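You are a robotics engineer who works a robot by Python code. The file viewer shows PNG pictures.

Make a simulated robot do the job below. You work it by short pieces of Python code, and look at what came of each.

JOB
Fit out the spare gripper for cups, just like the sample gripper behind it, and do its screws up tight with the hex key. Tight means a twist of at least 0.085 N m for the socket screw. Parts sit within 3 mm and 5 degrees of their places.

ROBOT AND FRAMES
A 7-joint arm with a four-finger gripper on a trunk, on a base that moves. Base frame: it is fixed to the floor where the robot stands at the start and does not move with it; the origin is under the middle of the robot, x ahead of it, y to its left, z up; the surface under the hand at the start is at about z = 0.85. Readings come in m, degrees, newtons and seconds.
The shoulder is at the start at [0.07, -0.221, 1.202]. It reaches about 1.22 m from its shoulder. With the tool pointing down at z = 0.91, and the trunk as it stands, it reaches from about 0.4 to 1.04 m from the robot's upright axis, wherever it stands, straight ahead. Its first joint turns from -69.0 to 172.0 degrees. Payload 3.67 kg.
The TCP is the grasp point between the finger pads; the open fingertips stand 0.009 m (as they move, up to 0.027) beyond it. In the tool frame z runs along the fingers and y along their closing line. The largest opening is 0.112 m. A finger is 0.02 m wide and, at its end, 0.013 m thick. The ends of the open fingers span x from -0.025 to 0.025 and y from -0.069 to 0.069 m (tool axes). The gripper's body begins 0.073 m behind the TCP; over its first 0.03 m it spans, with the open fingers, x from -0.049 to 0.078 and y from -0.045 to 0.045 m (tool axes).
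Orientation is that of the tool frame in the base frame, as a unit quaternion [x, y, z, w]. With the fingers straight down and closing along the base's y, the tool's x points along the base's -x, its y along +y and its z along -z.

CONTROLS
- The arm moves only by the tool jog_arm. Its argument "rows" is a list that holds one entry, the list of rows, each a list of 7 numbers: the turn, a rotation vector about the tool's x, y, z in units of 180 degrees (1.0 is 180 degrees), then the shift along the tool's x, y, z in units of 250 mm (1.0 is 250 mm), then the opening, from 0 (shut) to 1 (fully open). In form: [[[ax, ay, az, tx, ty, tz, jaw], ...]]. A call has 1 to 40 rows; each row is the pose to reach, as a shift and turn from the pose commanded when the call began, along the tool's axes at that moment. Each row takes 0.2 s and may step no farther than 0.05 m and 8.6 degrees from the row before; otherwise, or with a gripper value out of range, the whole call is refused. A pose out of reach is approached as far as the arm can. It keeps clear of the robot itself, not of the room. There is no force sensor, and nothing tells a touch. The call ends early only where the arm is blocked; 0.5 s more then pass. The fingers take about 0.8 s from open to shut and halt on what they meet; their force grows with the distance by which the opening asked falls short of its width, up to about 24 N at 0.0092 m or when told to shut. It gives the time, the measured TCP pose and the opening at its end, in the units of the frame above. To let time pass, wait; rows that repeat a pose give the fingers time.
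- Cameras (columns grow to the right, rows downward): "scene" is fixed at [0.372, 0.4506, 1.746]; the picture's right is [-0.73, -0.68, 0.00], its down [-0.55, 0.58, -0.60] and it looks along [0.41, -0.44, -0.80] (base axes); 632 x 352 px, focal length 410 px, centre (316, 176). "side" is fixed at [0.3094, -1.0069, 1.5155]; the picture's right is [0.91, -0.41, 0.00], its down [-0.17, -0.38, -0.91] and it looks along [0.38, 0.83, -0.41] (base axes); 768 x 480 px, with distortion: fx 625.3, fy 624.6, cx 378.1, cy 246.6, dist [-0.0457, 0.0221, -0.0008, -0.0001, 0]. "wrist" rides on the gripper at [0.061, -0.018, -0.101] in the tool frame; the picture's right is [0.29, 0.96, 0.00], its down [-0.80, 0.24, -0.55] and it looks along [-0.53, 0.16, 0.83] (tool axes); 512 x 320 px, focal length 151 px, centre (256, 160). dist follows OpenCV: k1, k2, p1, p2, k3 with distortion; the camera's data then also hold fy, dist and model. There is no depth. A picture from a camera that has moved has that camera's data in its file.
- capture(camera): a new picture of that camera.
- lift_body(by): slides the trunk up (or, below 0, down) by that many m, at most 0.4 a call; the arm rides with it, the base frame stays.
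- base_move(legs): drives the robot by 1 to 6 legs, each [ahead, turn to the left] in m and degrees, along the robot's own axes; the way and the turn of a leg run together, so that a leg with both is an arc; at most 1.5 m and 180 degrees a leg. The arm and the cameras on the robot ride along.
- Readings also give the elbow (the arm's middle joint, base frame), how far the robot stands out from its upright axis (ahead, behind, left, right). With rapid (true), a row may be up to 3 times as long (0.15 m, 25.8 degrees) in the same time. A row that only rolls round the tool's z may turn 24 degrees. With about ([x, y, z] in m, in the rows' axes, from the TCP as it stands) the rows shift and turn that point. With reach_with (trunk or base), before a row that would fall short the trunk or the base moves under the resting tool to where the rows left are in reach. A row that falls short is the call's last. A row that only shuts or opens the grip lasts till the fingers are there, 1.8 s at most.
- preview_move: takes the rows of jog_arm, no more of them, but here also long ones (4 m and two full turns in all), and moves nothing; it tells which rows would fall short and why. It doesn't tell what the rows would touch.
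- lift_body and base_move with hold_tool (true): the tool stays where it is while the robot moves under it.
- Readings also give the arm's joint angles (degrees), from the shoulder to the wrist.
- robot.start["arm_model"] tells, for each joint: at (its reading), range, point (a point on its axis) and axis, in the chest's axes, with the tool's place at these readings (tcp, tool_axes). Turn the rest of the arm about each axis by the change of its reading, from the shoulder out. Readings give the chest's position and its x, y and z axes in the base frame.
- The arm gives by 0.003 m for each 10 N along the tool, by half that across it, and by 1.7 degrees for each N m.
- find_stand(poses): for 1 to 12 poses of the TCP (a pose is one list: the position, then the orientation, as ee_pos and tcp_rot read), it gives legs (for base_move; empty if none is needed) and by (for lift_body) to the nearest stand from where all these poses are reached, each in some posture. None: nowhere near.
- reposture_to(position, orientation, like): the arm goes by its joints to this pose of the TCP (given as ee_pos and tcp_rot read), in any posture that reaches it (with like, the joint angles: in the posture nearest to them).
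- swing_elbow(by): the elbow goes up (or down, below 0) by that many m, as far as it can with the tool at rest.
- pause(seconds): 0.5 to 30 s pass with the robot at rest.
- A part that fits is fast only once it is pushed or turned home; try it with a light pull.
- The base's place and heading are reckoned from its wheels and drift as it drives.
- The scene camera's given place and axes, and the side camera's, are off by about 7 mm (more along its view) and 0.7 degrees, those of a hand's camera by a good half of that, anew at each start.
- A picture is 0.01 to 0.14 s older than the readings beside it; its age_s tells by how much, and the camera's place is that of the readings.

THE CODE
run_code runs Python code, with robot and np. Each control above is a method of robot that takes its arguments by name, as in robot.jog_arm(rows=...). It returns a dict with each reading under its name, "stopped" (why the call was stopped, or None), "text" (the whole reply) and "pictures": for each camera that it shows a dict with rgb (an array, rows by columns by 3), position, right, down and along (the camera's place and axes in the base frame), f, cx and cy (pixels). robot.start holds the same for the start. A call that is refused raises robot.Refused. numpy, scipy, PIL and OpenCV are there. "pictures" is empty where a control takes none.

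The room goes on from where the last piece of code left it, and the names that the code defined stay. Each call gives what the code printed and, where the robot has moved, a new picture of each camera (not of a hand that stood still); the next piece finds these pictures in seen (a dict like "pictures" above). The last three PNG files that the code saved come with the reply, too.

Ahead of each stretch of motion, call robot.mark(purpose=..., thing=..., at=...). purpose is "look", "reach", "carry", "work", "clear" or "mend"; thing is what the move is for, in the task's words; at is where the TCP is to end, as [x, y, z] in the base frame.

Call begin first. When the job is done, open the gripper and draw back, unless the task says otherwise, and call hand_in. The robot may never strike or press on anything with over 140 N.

Request:
begin()

```text
The code runs in /workdir/runs/start0.
t: 0.0
ee_pos: [0.706, -0.2001, 1.2324]
tcp_rot: [0.0, 1.0, 0.0, 0.0]
finger_gap: 0.112
joint angles: [160.1, 2.2, 4.3, 102.4, -4.2, -57.9, 5.6]
elbow: [0.2837, -0.2417, 1.677]
trunk travel left (down, up): [-0.65, 0.19]
robot x, y, heading: [-0.0007, 0.0046, 0.1]
stands out: [0.762, 0.28, 0.3, 0.3]
chest position: [0.0007, -0.0007, 1.2013]
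chest axes: [[1.0, 0.0, -0.0002], [0.0, 1.0, 0.0003], [0.0002, -0.0003, 1.0]]
at 0 s; pictures: scene, wrist, side
```

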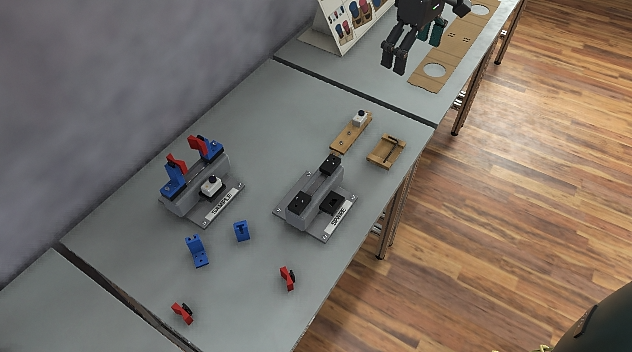

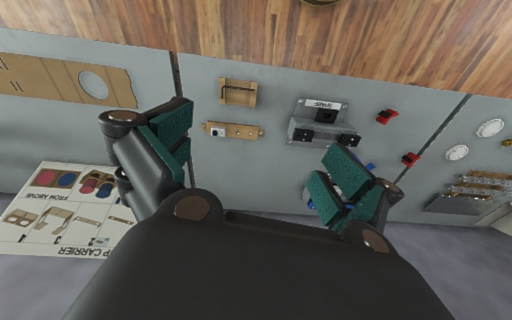

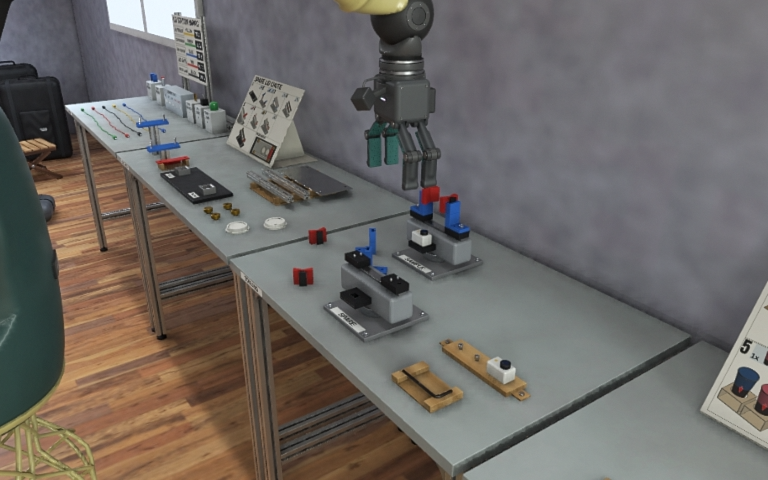

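```python
from PIL import Image
import cv2, json
print({k:v for k,v in robot.start.items() if k not in('pictures','text')})
P0=robot.start['pictures']
for k,p in P0.items():
    print(k,{a:b for a,b in p.items() if a!='rgb'},p['rgb'].shape)
def crop(p,x0,y0,x1,y1,s,name):
    im=Image.fromarray(p['rgb'] if isinstance(p,dict) else p).crop((x0,y0,x1,y1)).resize((int((x1-x0)*s),int((y1-y0)*s)),Image.BICUBIC)
    im.save(name)
crop(P0['scene'],140,110,300,340,5,'a.png')
crop(P0['scene'],260,90,420,260,6,'b.png')
crop(P0['side'],280,170,500,350,5,'c.png')
```

```text
{'stopped': None, 't': 0.0, 'ee_pos': [0.706, -0.2001, 1.2324], 'tcp_rot': [0.0, 1.0, 0.0, 0.0], 'finger_gap': 0.112, 'joint angles': [160.1, 2.2, 4.3, 102.4, -4.2, -57.9, 5.6], 'elbow': [0.2837, -0.2417, 1.677], 'trunk travel left (down, up)': [-0.65, 0.19], 'robot x, y, heading': [-0.0007, 0.0046, 0.1], 'stands out': [0.762, 0.28, 0.3, 0.3], 'chest position': [0.0007, -0.0007, 1.2013], 'chest axes': [[1.0, 0.0, -0.0002], [0.0, 1.0, 0.0003], [0.0002, -0.0003, 1.0]], 'arm_model': {'at': [160.05, 2.18, 4.33, 102.36, -4.16, -57.95, 5.55], 'range': [[-66.0, 170.0], [-23.0, 147.0], [-147.0, 147.0], [2.0, 144.0], [-164.0, 164.0], [-115.0, 115.0], [-172.0, 172.0]], 'point': [[0.0698, -0.1358, 0.0001], [0.0698, -0.2211, 0.0002], [0.123, -0.227, 0.1467], [0.2813, -0.238, 0.4763], [0.4304, -0.2262, 0.4257], [0.7058, -0.1996, 0.2525], [0.7058, -0.1996, 0.1975]], 'axis': [[0.0, -1.0, 0.0003], [0.94, -0.0001, -0.3411], [0.3408, -0.0378, 0.9394], [-0.0581, 0.9964, 0.0612], [0.8437, 0.0817, -0.5306], [0.0966, -0.9953, 0.0003], [0.0001, -0.0003, -1.0]], 'slides': [False, False, False, False, False, False, False], 'tcp': [0.7058, -0.1996, 0.031], 'tool_axes': [[-1.0, 0.0001, -0.0001], [0.0001, 1.0, -0.0003], [0.0001, -0.0003, -1.0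]]}}
scene {'position': array([0.372 , 0.4506, 1.746 ]), 'right': array([-0.7306, -0.6828,  0.    ]), 'down': array([-0.5452,  0.5833, -0.6021]), 'along': array([ 0.4112, -0.4399, -0.7984]), 'f': 410.2, 'cx': 316.0, 'cy': 176.0, 'age_s': 0.124} (352, 632, 3)
wrist {'position': array([ 0.6451, -0.2189,  1.3326]), 'right': array([-0.2889,  0.9573, -0.0014]), 'down': array([0.796 , 0.2409, 0.5554]), 'along': array([ 0.5321,  0.1594, -0.8316]), 'f': 150.9, 'cx': 256.0, 'cy': 160.0, 'age_s': 0.127} (320, 512, 3)
side {'position': array([ 0.3094, -1.0069,  1.5155]), 'right': array([ 0.9098, -0.4149,  0.    ]), 'down': array([-0.1722, -0.3776, -0.9098]), 'along': array([ 0.3775,  0.8278, -0.415 ]), 'f': 625.3, 'cx': 378.1, 'cy': 246.6, 'fy': 624.6, 'dist': array([-0.0457,  0.0221, -0.0008, -0.0001,  0.    ]), 'model': 'radial', 'age_s': 0.13} (480, 768, 3)
at 0 s; pictures: a.png, b.png, c.png
```

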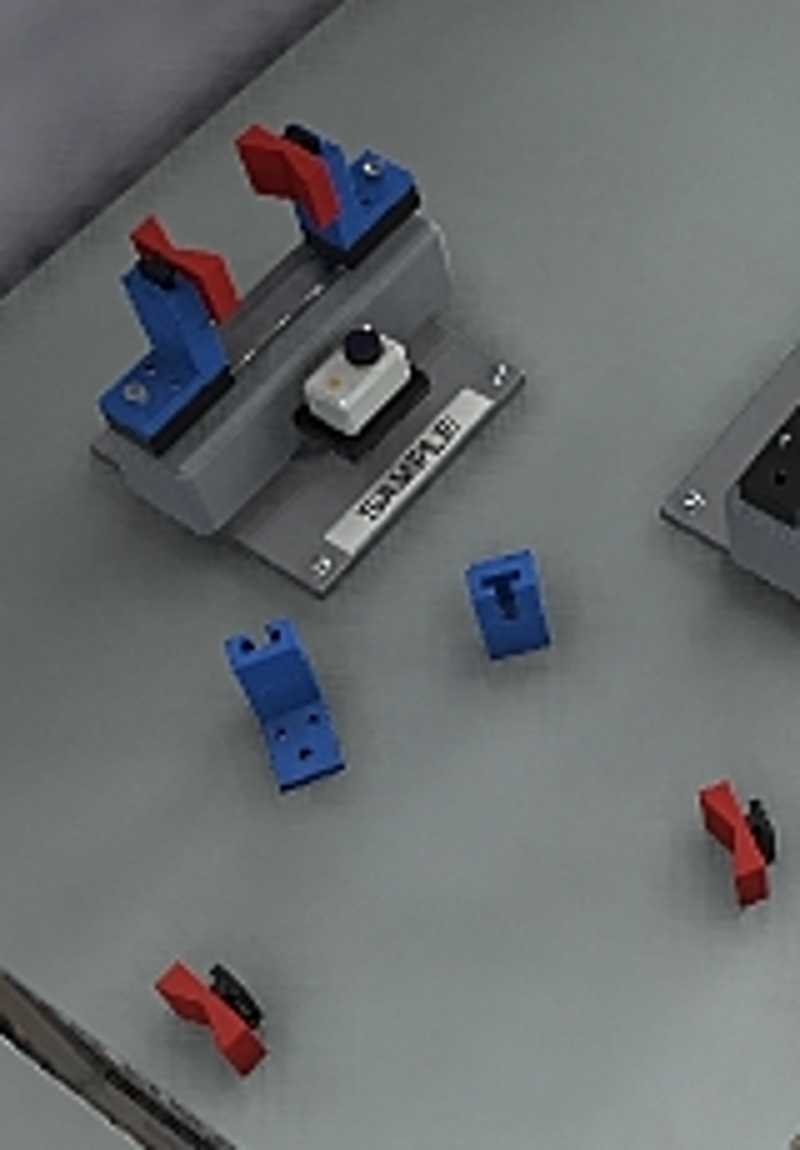

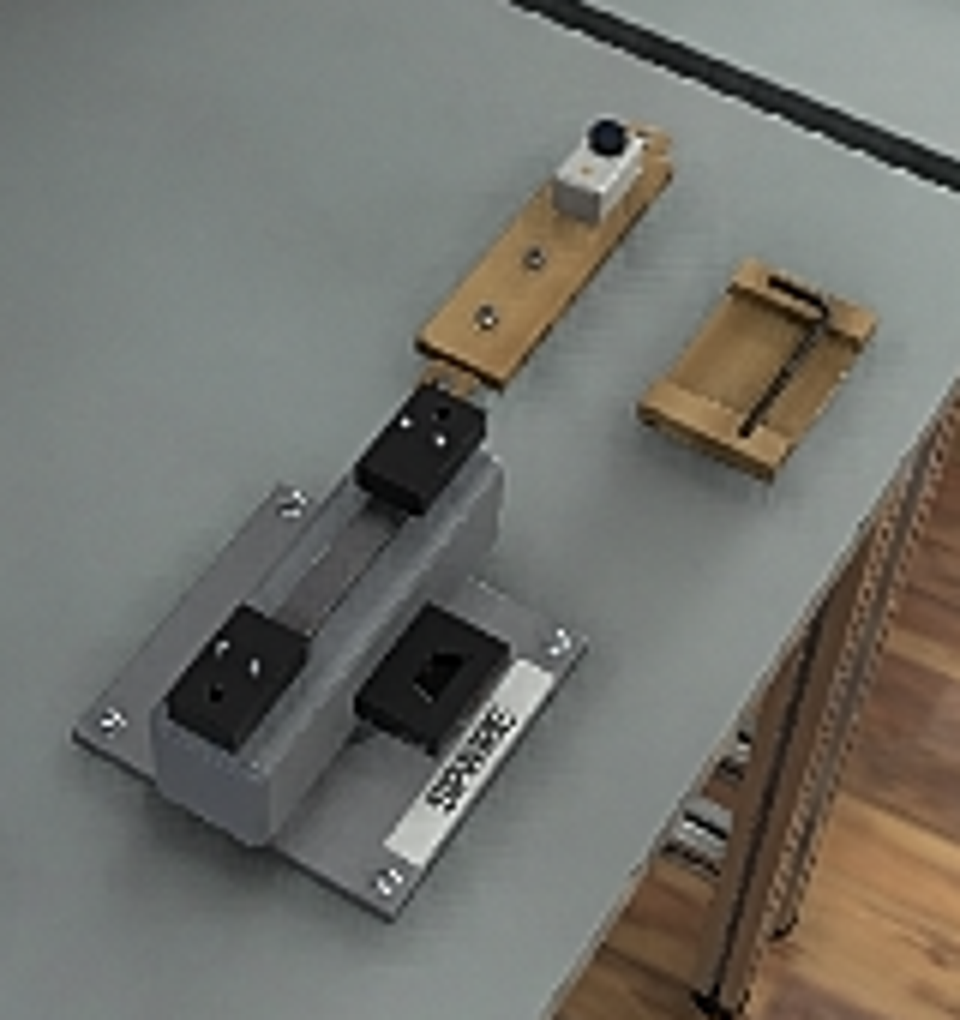

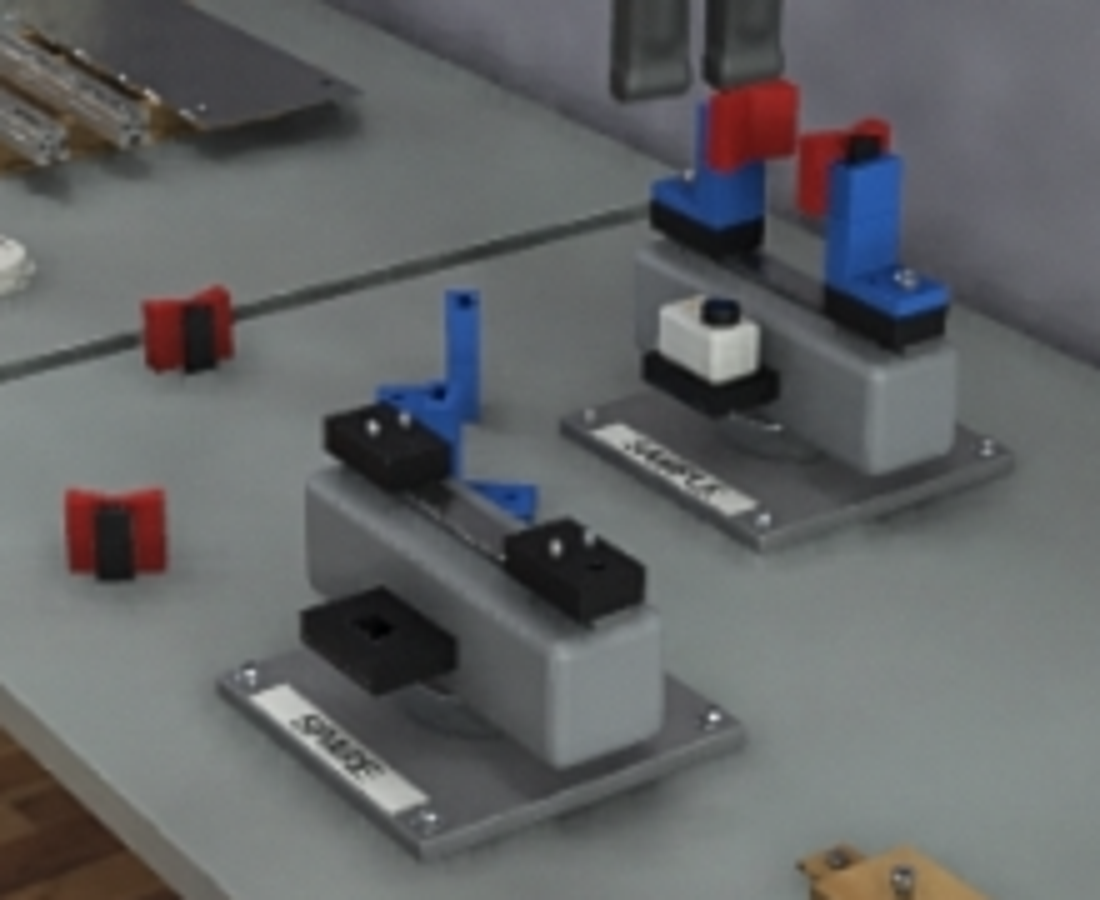

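```python
crop(P0['side'],380,325,540,425,7,'a.png')
crop(P0['wrist'],180,60,440,230,4.5,'b.png')
crop(P0['side'],395,175,495,285,9,'c.png')
```

```text
at 0 s; pictures: a.png, b.png, c.png
```

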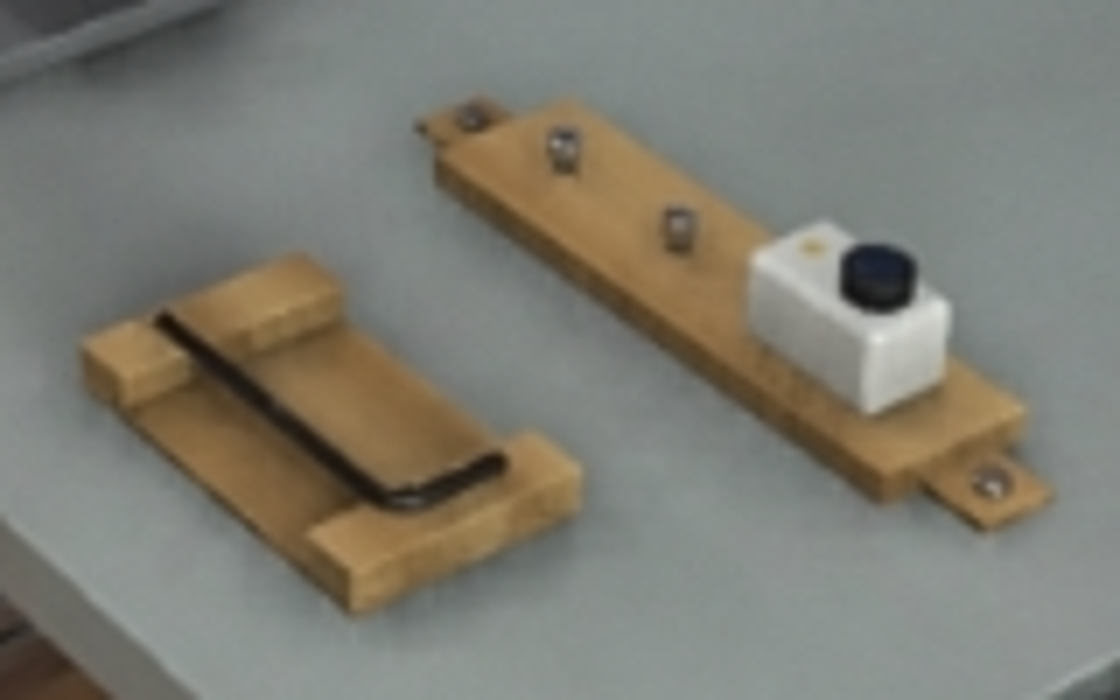

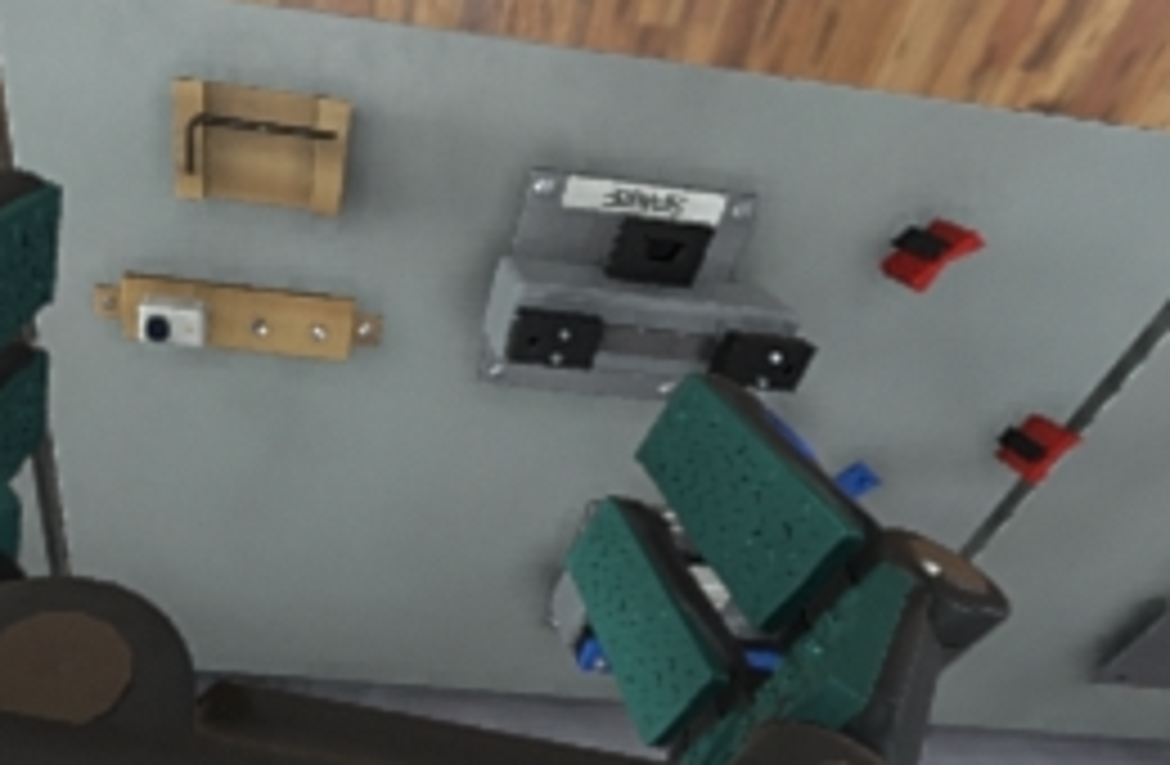

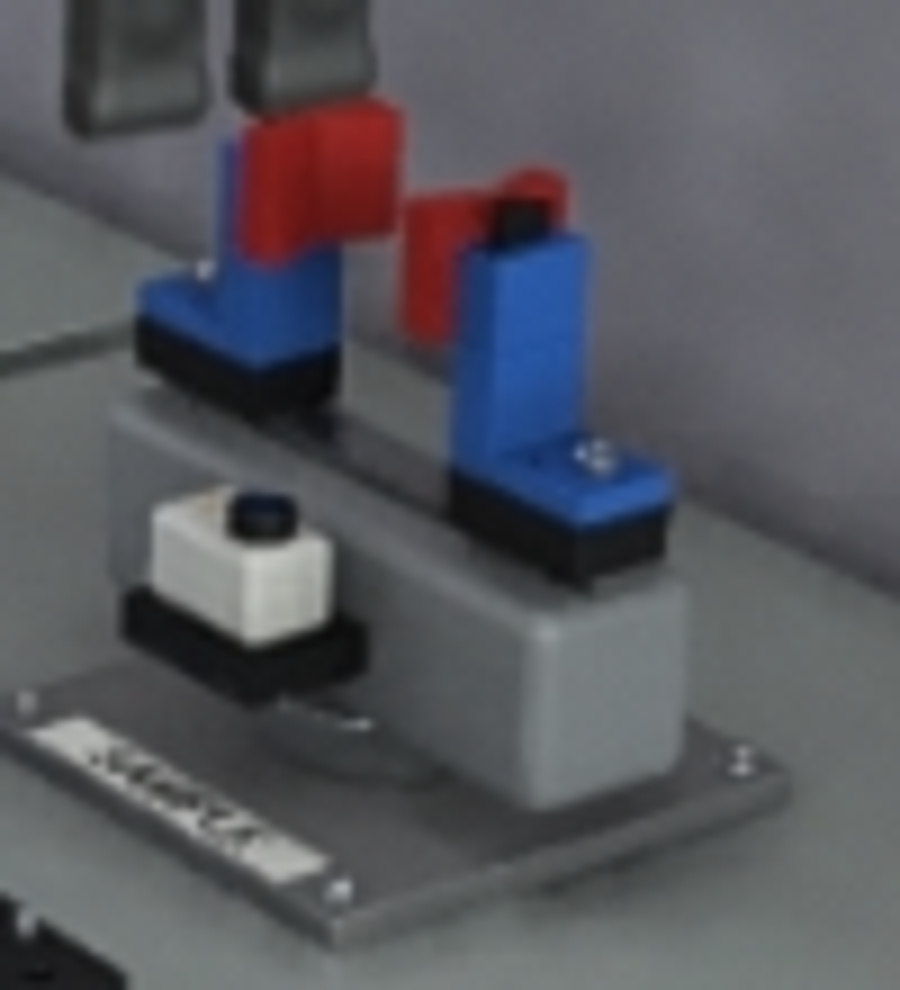

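```python
from scipy.spatial.transform import Rotation as Rot
from scipy.optimize import least_squares
np.set_printoptions(precision=4,suppress=True,linewidth=160)
class Cam:
    def __init__(s,p):
        s.rgb=p.get('rgb'); s.pos=np.array(p['position'],float)
        R=np.array([p['right'],p['down'],p['along']],float).T
        u,_,vt=np.linalg.svd(R); s.R=u@vt
        s.f=p['f']; s.fy=p.get('fy',p['f']); s.cx=p['cx']; s.cy=p['cy']; s.dist=np.array(p.get('dist',np.zeros(5)),float)
    def proj(s,X):
        X=np.asarray(X,float); q=(X-s.pos)@s.R
        x=q[...,0]/q[...,2]; y=q[...,1]/q[...,2]
        k1,k2,p1,p2,k3=s.dist; r2=x*x+y*y; g=1+k1*r2+k2*r2**2+k3*r2**3
        xd=x*g+2*p1*x*y+p2*(r2+2*x*x); yd=y*g+p1*(r2+2*y*y)+2*p2*x*y
        return np.stack([s.f*xd+s.cx,s.fy*yd+s.cy],-1)
    def ray(s,uv):
        uv=np.asarray(uv,float)
        xd=(uv[...,0]-s.cx)/s.f; yd=(uv[...,1]-s.cy)/s.fy; x=xd.copy(); y=yd.copy()
        k1,k2,p1,p2,k3=s.dist
        if np.any(s.dist):
          for i in range(8):
            r2=x*x+y*y; g=1+k1*r2+k2*r2**2+k3*r2**3
            x=(xd-(2*p1*x*y+p2*(r2+2*x*x)))/g; y=(yd-(p1*(r2+2*y*y)+2*p2*x*y))/g
        d=np.stack([x,y,np.ones_like(x)],-1)@s.R.T
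        return d/np.linalg.norm(d,axis=-1,keepdims=True)
    def onz(s,uv,z):
        d=s.ray(uv); return s.pos+d*((z-s.pos[2])/d[...,2])[...,None]
def tri(obs):
    A=np.zeros((3,3));b=np.zeros(3)
    for c,uv in obs:
        d=c.ray(uv);M=np.eye(3)-np.outer(d,d);A+=M;b+=M@c.pos
    X=np.linalg.solve(A,b)
    r=least_squares(lambda X:np.concatenate([c.proj(X)-np.array(uv) for c,uv in obs]),X)
    return r.x,r.fun
Cs,Cd,Cw=Cam(P0['scene']),Cam(P0['side']),Cam(P0['wrist'])
# continuous pixel coords (pixel i spans i..i+1)
sa=lambda x,y:(140+x/5,110+y/5); sb=lambda x,y:(260+x/6,90+y/6); dc=lambda x,y:(280+x/5,170+y/5); da=lambda x,y:(380+x/7,325+y/7); wb=lambda x,y:(180+x/4.5,60+y/4.5)
pts={
'sp_scr_fl':[(Cs,sb(390,882)),(Cd,dc(248,675)),(Cw,wb(741,208))],
'sp_scr_fr':[(Cs,sb(558,641)),(Cd,dc(428,820)),(Cw,wb(543,184))],
'sp_scr_br':[(Cs,sb(292,502)),(Cd,dc(712,717)),(Cw,wb(494,370))],
'pinLf':[(Cs,sb(254,665)),(Cd,dc(373,427)),(Cw,wb(776,357))],
'pinLb':[(Cs,sb(222,648)),(Cd,dc(405,418)),(Cw,wb(763,383))],
'pinRf':[(Cs,sb(440,439)),(Cd,dc(556,547)),(Cw,wb(564,334))],
'pinRb':[(Cs,sb(406,423)),(Cd,dc(590,538)),(Cw,wb(556,358))],
'holeR':[(Cs,sb(441,413)),(Cd,dc(597,566)),(Cw,wb(532,343))],
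'screw1':[(Cs,sb(487,317)),(Cd,da(564,138)),(Cw,wb(319,332))],
'screw2':[(Cs,sb(534,257)),(Cd,da(680,217)),(Cw,wb(261,328))],
'lens':[(Cs,sb(607,135)),(Cd,da(879,265)),(Cw,wb(156,328))],
'keylong':[(Cs,sb(744,434)),(Cd,da(160,317)),(Cw,wb(336,135))],
'keyshort':[(Cs,sb(770,281)),(Cd,da(505,460)),(Cw,wb(190,173))],
'keybend':[(Cs,sb(830,309)),(Cd,da(395,505)),(Cw,wb(193,119))],
'sock':[(Cs,sb(440,675)),(Cd,dc(374,626)),(Cw,wb(663,249))],
'sa_scr_fl':[(Cs,sa(322,567)),(Cd,dc(589,414))],
'sa_scr_fr':[(Cs,sa(500,376)),(Cd,dc(763,519))],
'sa_screwR':[(Cs,sa(372,166)),(Cd,dc(905,275))],
'sa_screwL':[(Cs,sa(135,392)),(Cd,dc(689,175))],
'sa_lens':[(Cs,sa(363,343)),(Cd,dc(720,305))],
'fingA_top':[(Cs,sa(259,637)),(Cd,dc(462,298))],
'fingA_hole':[(Cs,sa(305,753)),(Cd,dc(396,396))],
'pad1':[(Cs,sa(742,838)),(Cd,dc(115,497)),(Cw,wb(940,256))],
'pad2':[(Cs,sa(210,1012)),(Cd,dc(190,298)),(Cw,wb(1050,450))],
}
for k,o in pts.items():
    X,r=tri(o);print(k,X,r.round(1))
```

```text
sp_scr_fl [0.688  0.0793 0.8555] [ 0.2 -0.8 -1.9  0.9 -0.2  2.4]
sp_scr_fr [ 0.7125 -0.058   0.8572] [ 0.7 -0.6 -1.4  0.8 -0.   2.4]
sp_scr_br [ 0.851  -0.0333  0.8561] [ 0.2 -0.4 -1.1  0.8 -0.3  2. ]
pinLf [0.7513 0.0888 0.9561] [ 0.6  0.2 -1.7  0.3 -1.1  2.5]
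pinLb [0.7673 0.0916 0.9559] [ 0.2 -0.1 -1.5  0.4 -1.   1.8]
pinRf [ 0.7736 -0.0433  0.9569] [ 0.4 -0.1 -1.4  0.6 -0.8  2.1]
pinRb [ 0.7899 -0.0403  0.956 ] [ 0.4  0.  -1.3  0.6 -0.8  2.1]
holeR [ 0.7852 -0.0568  0.9525] [ 0.3 -0.2 -1.1  0.6 -0.5  1.8]
screw1 [ 0.8563 -0.1745  0.8631] [ 0.2 -0.6 -1.   0.8 -0.2  2. ]
screw2 [ 0.8649 -0.2185  0.8632] [ 0.  -0.3 -0.9  0.6 -0.6  1.6]
lens [ 0.8762 -0.2878  0.8887] [ 0.6 -0.4 -0.8  0.8 -0.1  2.3]
keylong [ 0.7219 -0.2014  0.8635] [ 0.5 -0.7 -1.3  0.6 -0.3  2.1]
keyshort [ 0.7716 -0.2869  0.8628] [ 0.4 -0.8 -1.2  0.7 -0.3  2. ]
keybend [ 0.739  -0.2911  0.8634] [ 0.4 -0.7 -1.3  0.6 -0.5  2. ]
sock [0.72   0.0154 0.9043] [ 0.2 -0.7 -1.9  0.8 -0.6  2.2]
sa_scr_fl [0.9378 0.2578 0.8529] [-0.5 -0.9 -0.8  0.6]
sa_scr_fr [0.9613 0.1199 0.8538] [-0.4 -0.6 -0.5  0.4]
sa_screwR [1.033  0.1205 0.9654] [ 0.1  0.1  0.1 -0.1]
sa_screwL [1.0062 0.2832 0.9621] [-0.1 -0.2 -0.2  0.1]
sa_lens [0.9707 0.1837 0.9361] [-0.2 -0.3 -0.3  0.2]
fingA_top [0.8947 0.3122 0.9037] [-0.1 -0.2 -0.2  0.1]
fingA_hole [0.8629 0.3258 0.8494] [-0.3 -0.5 -0.5  0.3]
pad1 [0.6745 0.2192 0.8755] [-0.4 -1.7 -2.7  2.   0.5  2.6]
pad2 [0.7837 0.4297 0.8732] [-0.3 -1.  -2.8  1.8 -0.4  3.1]
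at 0 s; pictures: none, as the robot has not moved
```

```python
def ortho(c,z,x0,x1,y0,y1,res=0.0005,name=None):
    xs=np.arange(x1,x0,-res); ys=np.arange(y1,y0,-res)
    G=np.stack([xs[:,None]+0*ys[None,:],0*xs[:,None]+ys[None,:],np.full((len(xs),len(ys)),z)],-1)
    uv=(c.proj(G)-0.5).astype(np.float32)
    im=cv2.remap(c.rgb,uv[...,0],uv[...,1],cv2.INTER_CUBIC)
    if name: Image.fromarray(im).save(name)
    return im
crop(P0['side'],330,0,470,200,5.5,'a.png')
crop(P0['scene'],360,0,490,90,8,'b.png')
ortho(Cs,0.845,0.6,1.12,-0.38,0.52,0.0007,'c.png')
print(robot.start['text'])
import os; print(os.listdir('.'))
```

```text
t: 0.0
ee_pos: [0.706, -0.2001, 1.2324]
tcp_rot: [0.0, 1.0, 0.0, 0.0]
finger_gap: 0.112
joint angles: [160.1, 2.2, 4.3, 102.4, -4.2, -57.9, 5.6]
elbow: [0.2837, -0.2417, 1.677]
trunk travel left (down, up): [-0.65, 0.19]
robot x, y, heading: [-0.0007, 0.0046, 0.1]
stands out: [0.762, 0.28, 0.3, 0.3]
chest position: [0.0007, -0.0007, 1.2013]
chest axes: [[1.0, 0.0, -0.0002], [0.0, 1.0, 0.0003], [0.0002, -0.0003, 1.0]]
['now.json', '.link', '.new', 'a.png', '.mark', 'c.png', '.shown', 'printed.txt', 'pics', 'b.png']
at 0 s; pictures: a.png, b.png, c.png
```

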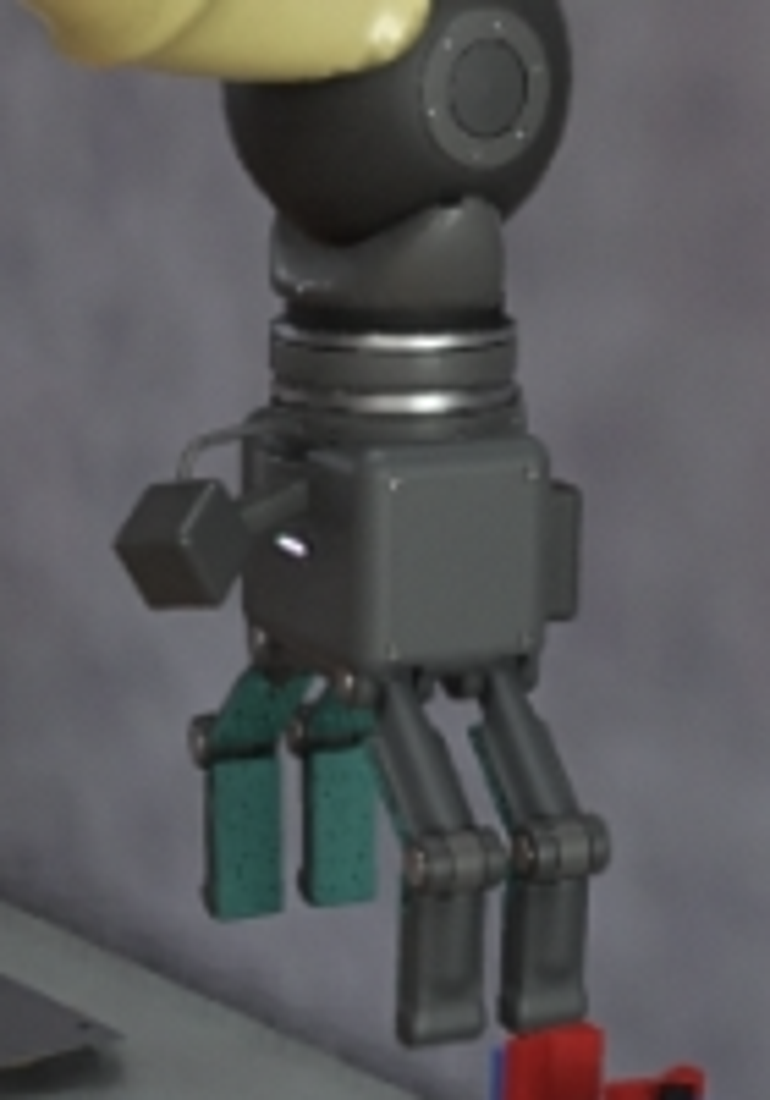

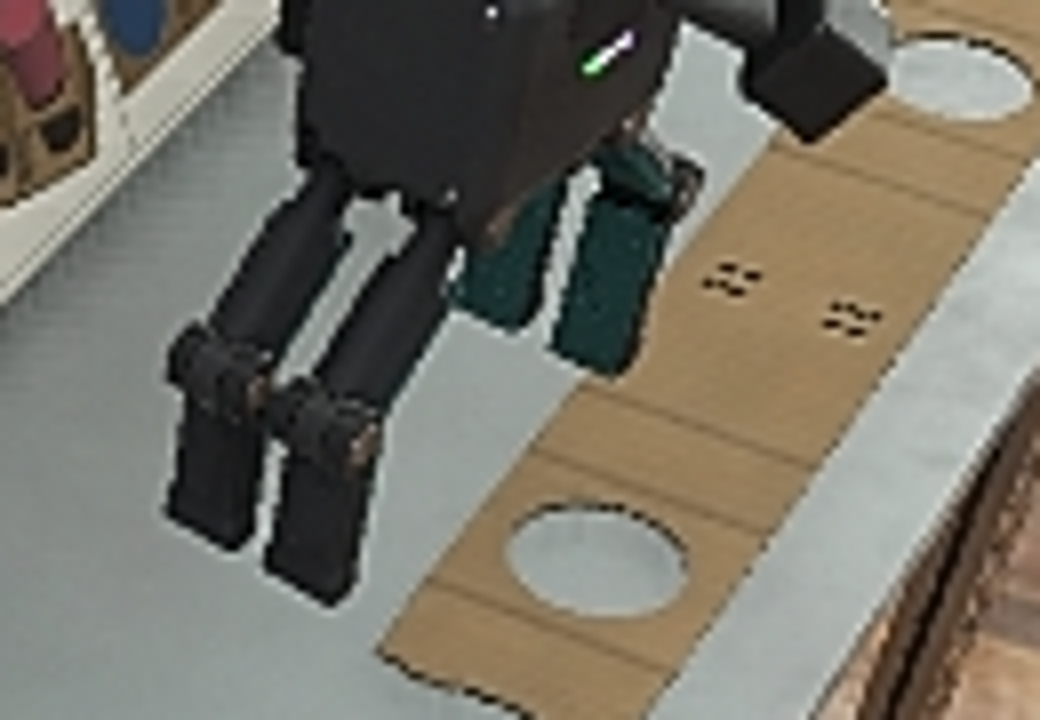

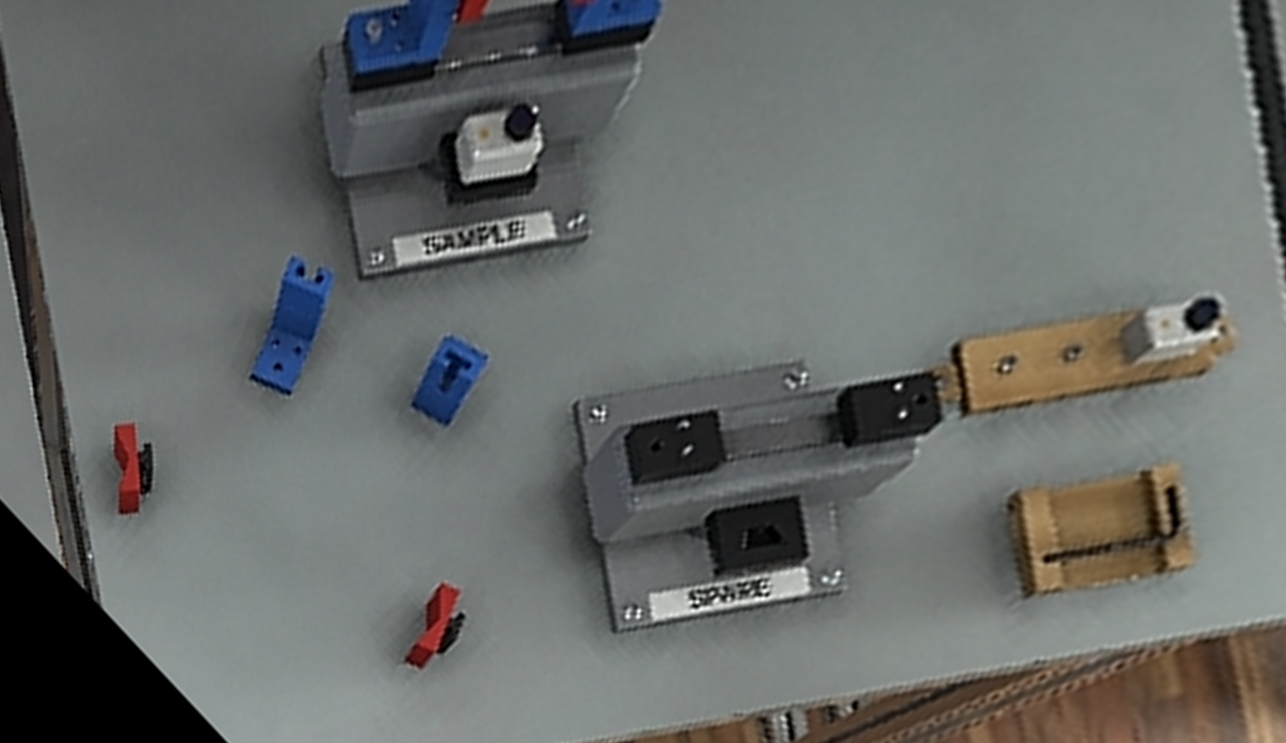

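```python
from scipy.spatial.transform import Slerp, RotationSpline
from scipy.interpolate import PchipInterpolator, CubicSpline
R0=Rot.from_quat([0,1,0,0])
def RZ(a): return Rot.from_euler('z',a,degrees=True)
def RX(a): return Rot.from_euler('x',a,degrees=True)
def RY(a): return Rot.from_euler('y',a,degrees=True)
def down(psi): return RZ(psi)*R0
S={'p':np.array([0.706,-0.2,1.2324]),'R':R0,'j':1.0,'last':robot.start}
VIEWS=[]
def store(pics,r,tag):
    VIEWS.append(dict(tag=tag,pics=pics,p=np.array(r['ee_pos']),R=Rot.from_quat(r['tcp_rot']),gap=r['finger_gap'],pc=S['p'].copy(),Rc=S['R'],q=r['joint angles']))
    return len(VIEWS)-1
store(P0,robot.start,'start')
def snap(tag):
    pics={}
    for c in('wrist','side','scene'):
        r=robot.capture(camera=c); pics.update(r['pictures'])
    rr=r if 'ee_pos' in r else S['last']
    i=store(pics,rr,tag); print('view',i,tag); return i
def mkrows(poses):
    rows=[]
    for p,R,j in poses:
        rv=(S['R'].inv()*R).as_rotvec()/np.pi; t=S['R'].inv().apply(np.array(p)-S['p'])/0.25
        rows.append([float(x) for x in(*rv,*t,min(1,max(0,j)))])
    return rows
def report(r):
    p=np.array(r['ee_pos']);R=Rot.from_quat(r['tcp_rot'])
    print('t',r['t'],'pos',p,'err mm',((p-S['p'])*1000).round(1),'rot err',np.degrees((R*S['R'].inv()).as_rotvec()).round(2),'gap',r['finger_gap'],'q',r['joint angles'],'stopped',r['stopped'])
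def run(poses,quiet=False,**kw):
    for i in range(0,len(poses),40):
        ch=poses[i:i+40]
        r=robot.jog_arm(rows=[mkrows(ch)],**kw)
        S['p'],S['R'],S['j']=np.array(ch[-1][0],float),ch[-1][1],ch[-1][2]; S['last']=r
        if r['stopped']:
            print('STOPPED',r['text']); break
    if not quiet: report(r)
    return r
def path(wps,v=0.035,w=7.0,nmin=2,ease=True):
    # wps: list of (p,R,jaw); smooth path from the commanded pose
    W=[(S['p'],S['R'],S['j'])]+[(np.array(p,float),R if R is not None else None,j) for p,R,j in wps]
    for i in range(1,len(W)):
        W[i]=(W[i][0],W[i][1] if W[i][1] is not None else W[i-1][1],W[i][2] if W[i][2] is not None else W[i-1][2])
    d=[max(np.linalg.norm(b[0]-a[0])/v,np.degrees((a[1].inv()*b[1]).magnitude())/w,1e-3) for a,b in zip(W,W[1:])]
    s=np.r_[0,np.cumsum(d)]
    fp=PchipInterpolator(s,np.array([x[0] for x in W])); fr=Slerp(s,Rot.concatenate([x[1] for x in W])); js=[x[2] for x in W]
    n=max(nmin,int(np.ceil(s[-1]))+(2 if ease else 0))
    while True:
        wt=np.ones(n)
        if ease and n>=4: wt[[0,-1]]=0.35; wt[[1,-2]]=0.75
        u=np.minimum(np.cumsum(wt)/wt.sum()*s[-1],s[-1])
        out=[(fp(x),fr([x])[0],float(np.interp(x,s,js))) for x in u]
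        out[-1]=W[-1]
        prev=[W[0]]+out
        if all(np.linalg.norm(b[0]-a[0])<0.049 and np.degrees((a[1].inv()*b[1]).magnitude())<8.4 for a,b in zip(prev,prev[1:])): return out
        n+=1
def go(wps,v=0.035,w=7.0,nmin=2,**kw): return run(path(wps,v,w,nmin),**kw)
def grip(j): return run([(S['p'],S['R'],j)])
robot.mark(purpose='reach',thing='blue finger (nearer one)',at=[0.83,0.2,0.905])
r=go([([0.765,-0.075,1.05],down(15),0.9)])
print(r['text']); print(r['pictures'].keys())
snap('over right jaw')
```

```text
t 2.5 pos [ 0.7654 -0.0764  1.0502] err mm [ 0.4 -1.4  0.2] rot err [0.45 0.06 0.17] gap 0.1003 q [142.1, -4.1, 12.4, 97.7, -5.8, -44.5, 1.2] stopped None
t: 2.5
ee_pos: [0.7654, -0.0764, 1.0502]
tcp_rot: [-0.132, 0.991, 0.004, 0.0]
finger_gap: 0.1003
joint angles: [142.1, -4.1, 12.4, 97.7, -5.8, -44.5, 1.2]
elbow: [0.4172, -0.1788, 1.5894]
joints allow a turn about the tool's z of: [50.0, -210.0]
trunk travel left (down, up): [-0.65, 0.19]
robot x, y, heading: [-0.0007, 0.0046, 0.1]
stands out: [0.83, 0.28, 0.3, 0.3]
chest position: [0.0007, -0.0005, 1.2013]
chest axes: [[1.0, 0.0, -0.0002], [0.0, 1.0, 0.0001], [0.0002, -0.0001, 1.0]]
dict_keys([])
view 1 over right jaw
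at 2 s; pictures: scene, wrist, side
```

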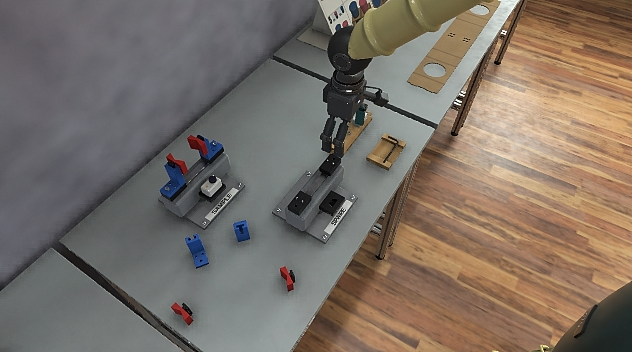

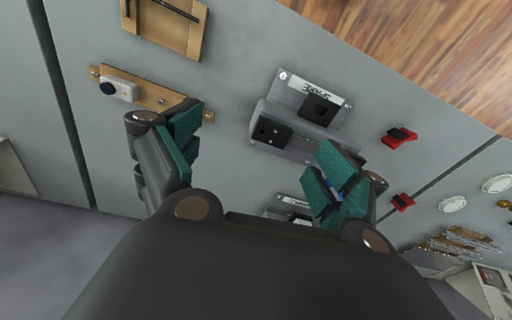

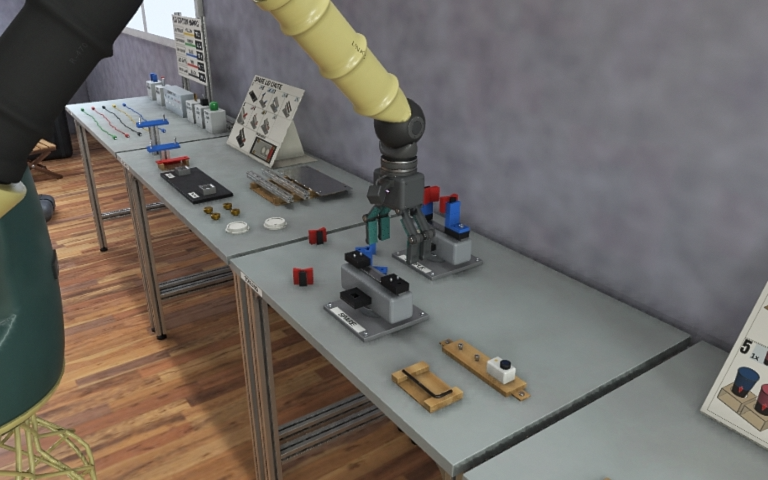

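```python
for V in VIEWS:
    c=Cam(V['pics']['wrist'])
    print(V['p'],V['R'].as_quat(), V['R'].inv().apply(c.pos-V['p']), (V['R'].inv().as_matrix()@c.R).T)
r=robot.capture(camera='wrist'); print(r.keys()); print(r['text'])
a=r['pictures']['wrist']['rgb'].astype(float); b=VIEWS[1]['pics']['wrist']['rgb'].astype(float); print(np.abs(a-b).mean(), r['pictures']['wrist']['position'])
for psi in (-170,-120,-80,-40,100,170):
    rows=mkrows([(S['p'],down(15+(psi-15)*k/4),0.9) for k in range(1,5)])
    print(psi,robot.preview_move(rows=[rows])['text'])
crop(VIEWS[1]['pics']['wrist'],230,55,430,215,5.5,'a.png')
crop(VIEWS[1]['pics']['wrist'],80,0,230,135,7,'b.png')
```

```text
[ 0.706  -0.2001  1.2324] [0. 1. 0. 0.] [ 0.0609 -0.0188 -0.1002] [[ 0.2889  0.9574  0.0014]
 [-0.7959  0.2409 -0.5554]
 [-0.532   0.1594  0.8316]]
[ 0.7654 -0.0764  1.0502] [-0.132   0.9912  0.004   0.    ] [ 0.0618 -0.0175 -0.1008] [[ 0.2892  0.9573  0.0019]
 [-0.7969  0.2418 -0.5537]
 [-0.5305  0.1586  0.8327]]
dict_keys(['stopped', 'text', 'taken', 'pictures'])
taken
6.268251546223959 [ 0.7105 -0.1103  1.1508]
-170 every row is in reach
-120 every row is in reach
-80 every row is in reach
-40 every row is in reach
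100 every row is in reach
170 every row is in reach
at 2 s; pictures: scene, wrist, side, a.png, b.png
```

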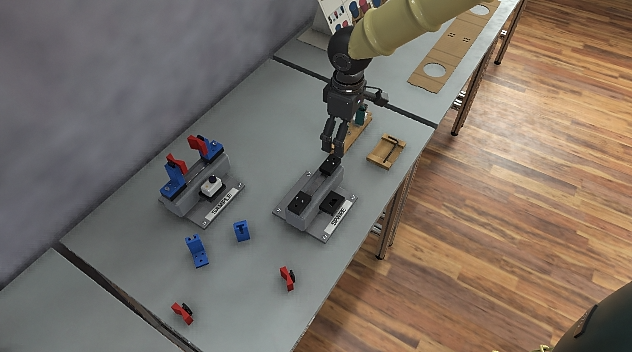

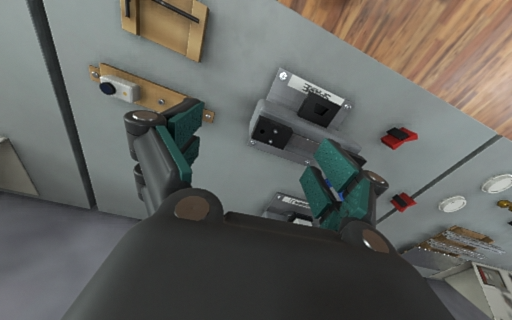

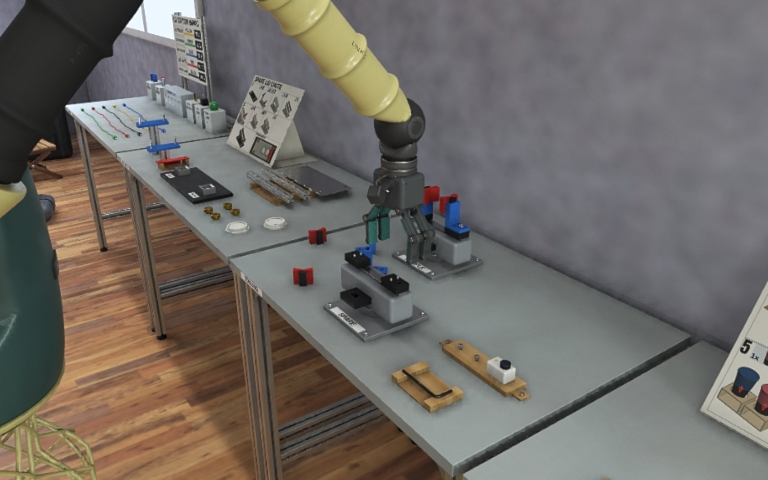

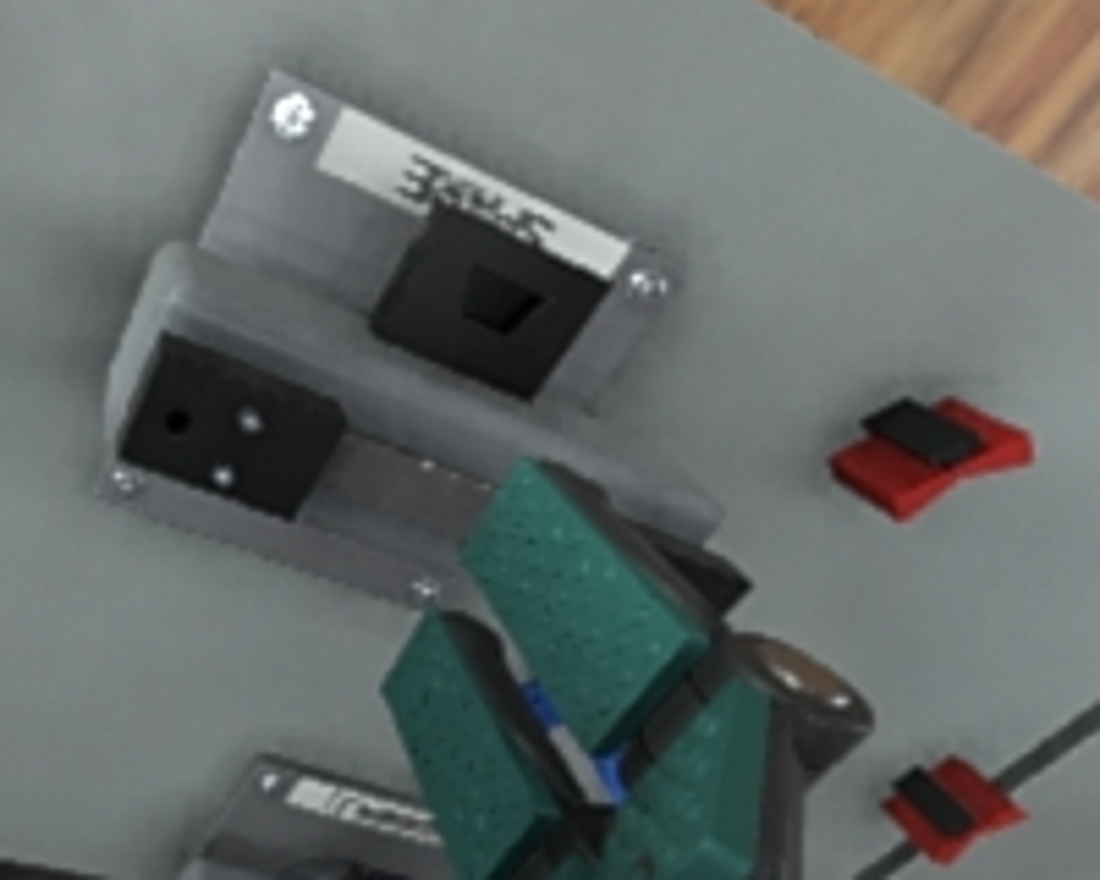

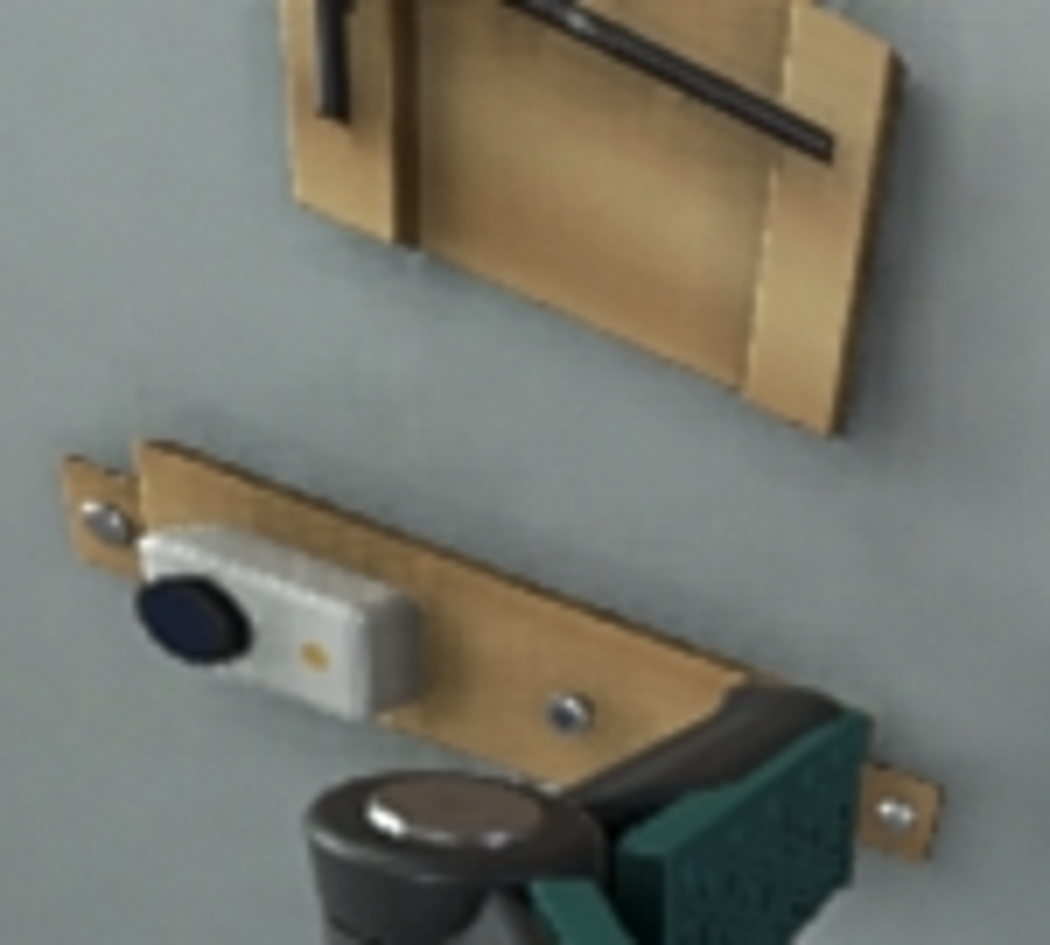

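```python
for uv in [sa(466,568),sa(529,550),sa(537,585),sa(473,603)]: print(Cs.onz(uv,0.9037))
for uv in [sa(490,660),sa(550,644)]: print(Cs.onz(uv,0.842))
for uv in [sa(224,640),sa(287,618),sa(298,640),sa(236,662)]: print('A',Cs.onz(uv,0.9037))
def snap(tag,n=4):
    pics={}
    for c in('wrist','side','scene'):
        L=[robot.capture(camera=c)['pictures'][c] for k in range(n)]
        p=dict(L[-1]); p['rgb']=np.clip(np.mean([x['rgb'].astype(np.float32) for x in L],0)+0.5,0,255).astype(np.uint8); pics[c]=p
    i=store(pics,S['last'],tag); print('view',i,tag); return i
VIEWS.pop(); snap('over right jaw')
r=go([([0.80,0.085,1.015],down(42),0.75)])
snap('over left jaw')
crop(VIEWS[2]['pics']['wrist'],130,20,430,220,4,'a.png')
```

```text
[0.8525 0.2232 0.9037]
[0.8383 0.1964 0.9037]
[0.821  0.2064 0.9037]
[0.8356 0.2332 0.9037]
[0.8389 0.2323 0.842 ]
[0.8239 0.2062 0.842 ]
A [0.9046 0.3243 0.9037]
A [0.8927 0.2974 0.9037]
A [0.8797 0.301  0.9037]
A [0.8913 0.3274 0.9037]
view 1 over right jaw
t 4.3 pos [0.8005 0.0846 1.0152] err mm [ 0.5 -0.4  0.2] rot err [-0.21 -0.08 -0.27] gap 0.0842 q [133.2, -11.4, 22.0, 84.1, -11.5, -49.0, -11.1] stopped None
view 2 over left jaw
at 4 s; pictures: scene, wrist, side, a.png
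```

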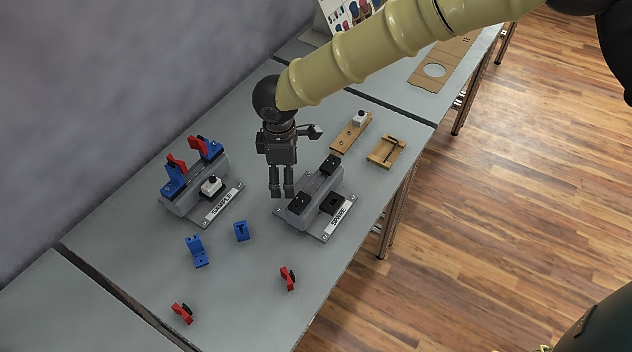

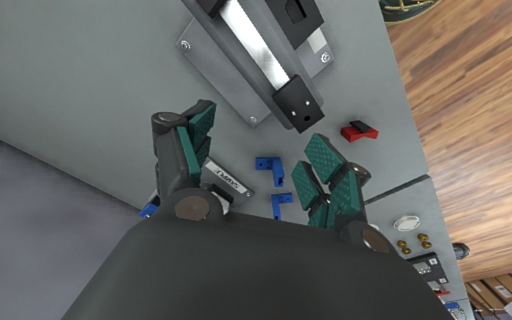

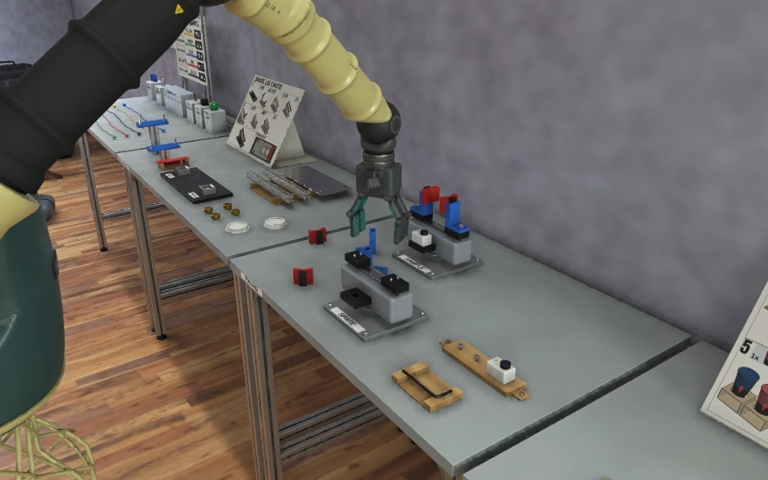

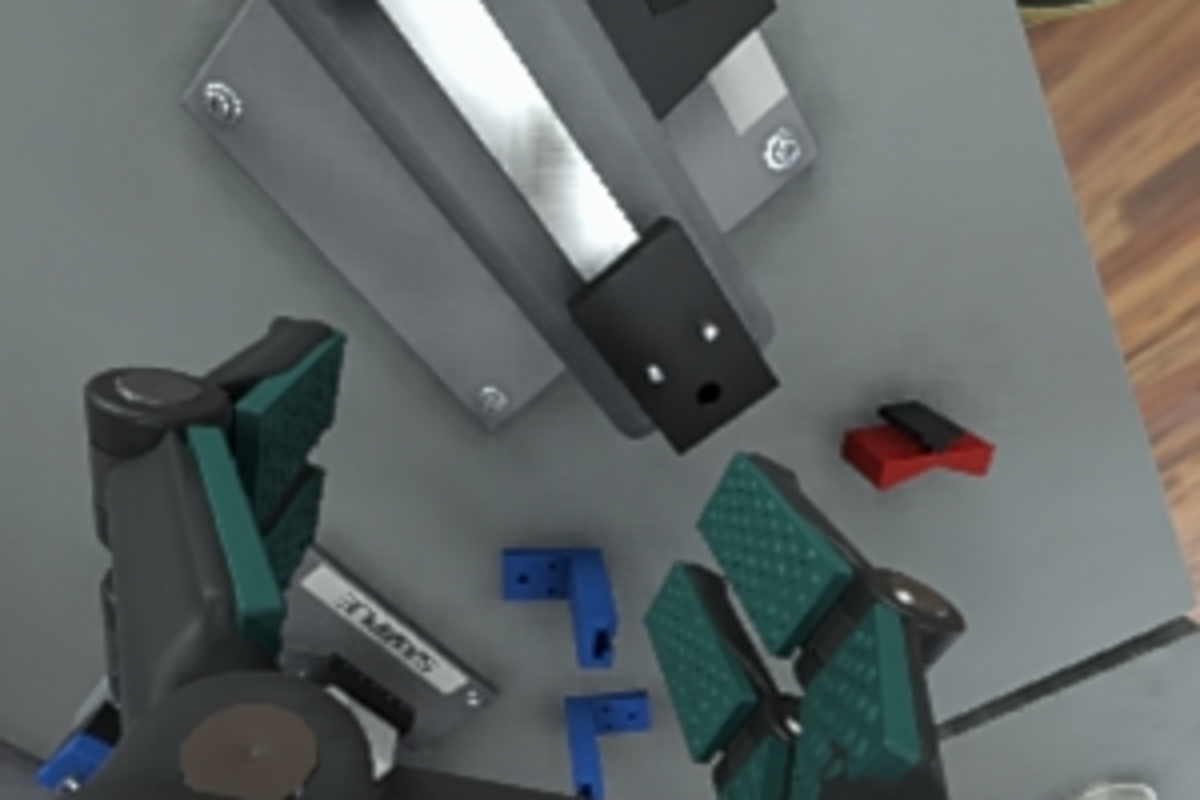

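```python
r=go([([0.83,0.19,1.0],down(57),0.5),([0.837,0.215,0.955],down(61),0.42)])
snap('above B')
crop(VIEWS[3]['pics']['wrist'],170,60,370,220,6,'a.png')
crop(VIEWS[3]['pics']['wrist'],170,0,420,110,5,'b.png')
```

```text
t 6.6 pos [0.8365 0.2145 0.9541] err mm [-0.5 -0.5 -0.9] rot err [-0.06  0.1  -0.23] gap 0.0465 q [118.8, -16.2, 31.1, 65.1, -23.9, -56.8, -18.0] stopped None
view 3 above B
at 7 s; pictures: scene, wrist, side, a.png, b.png
```

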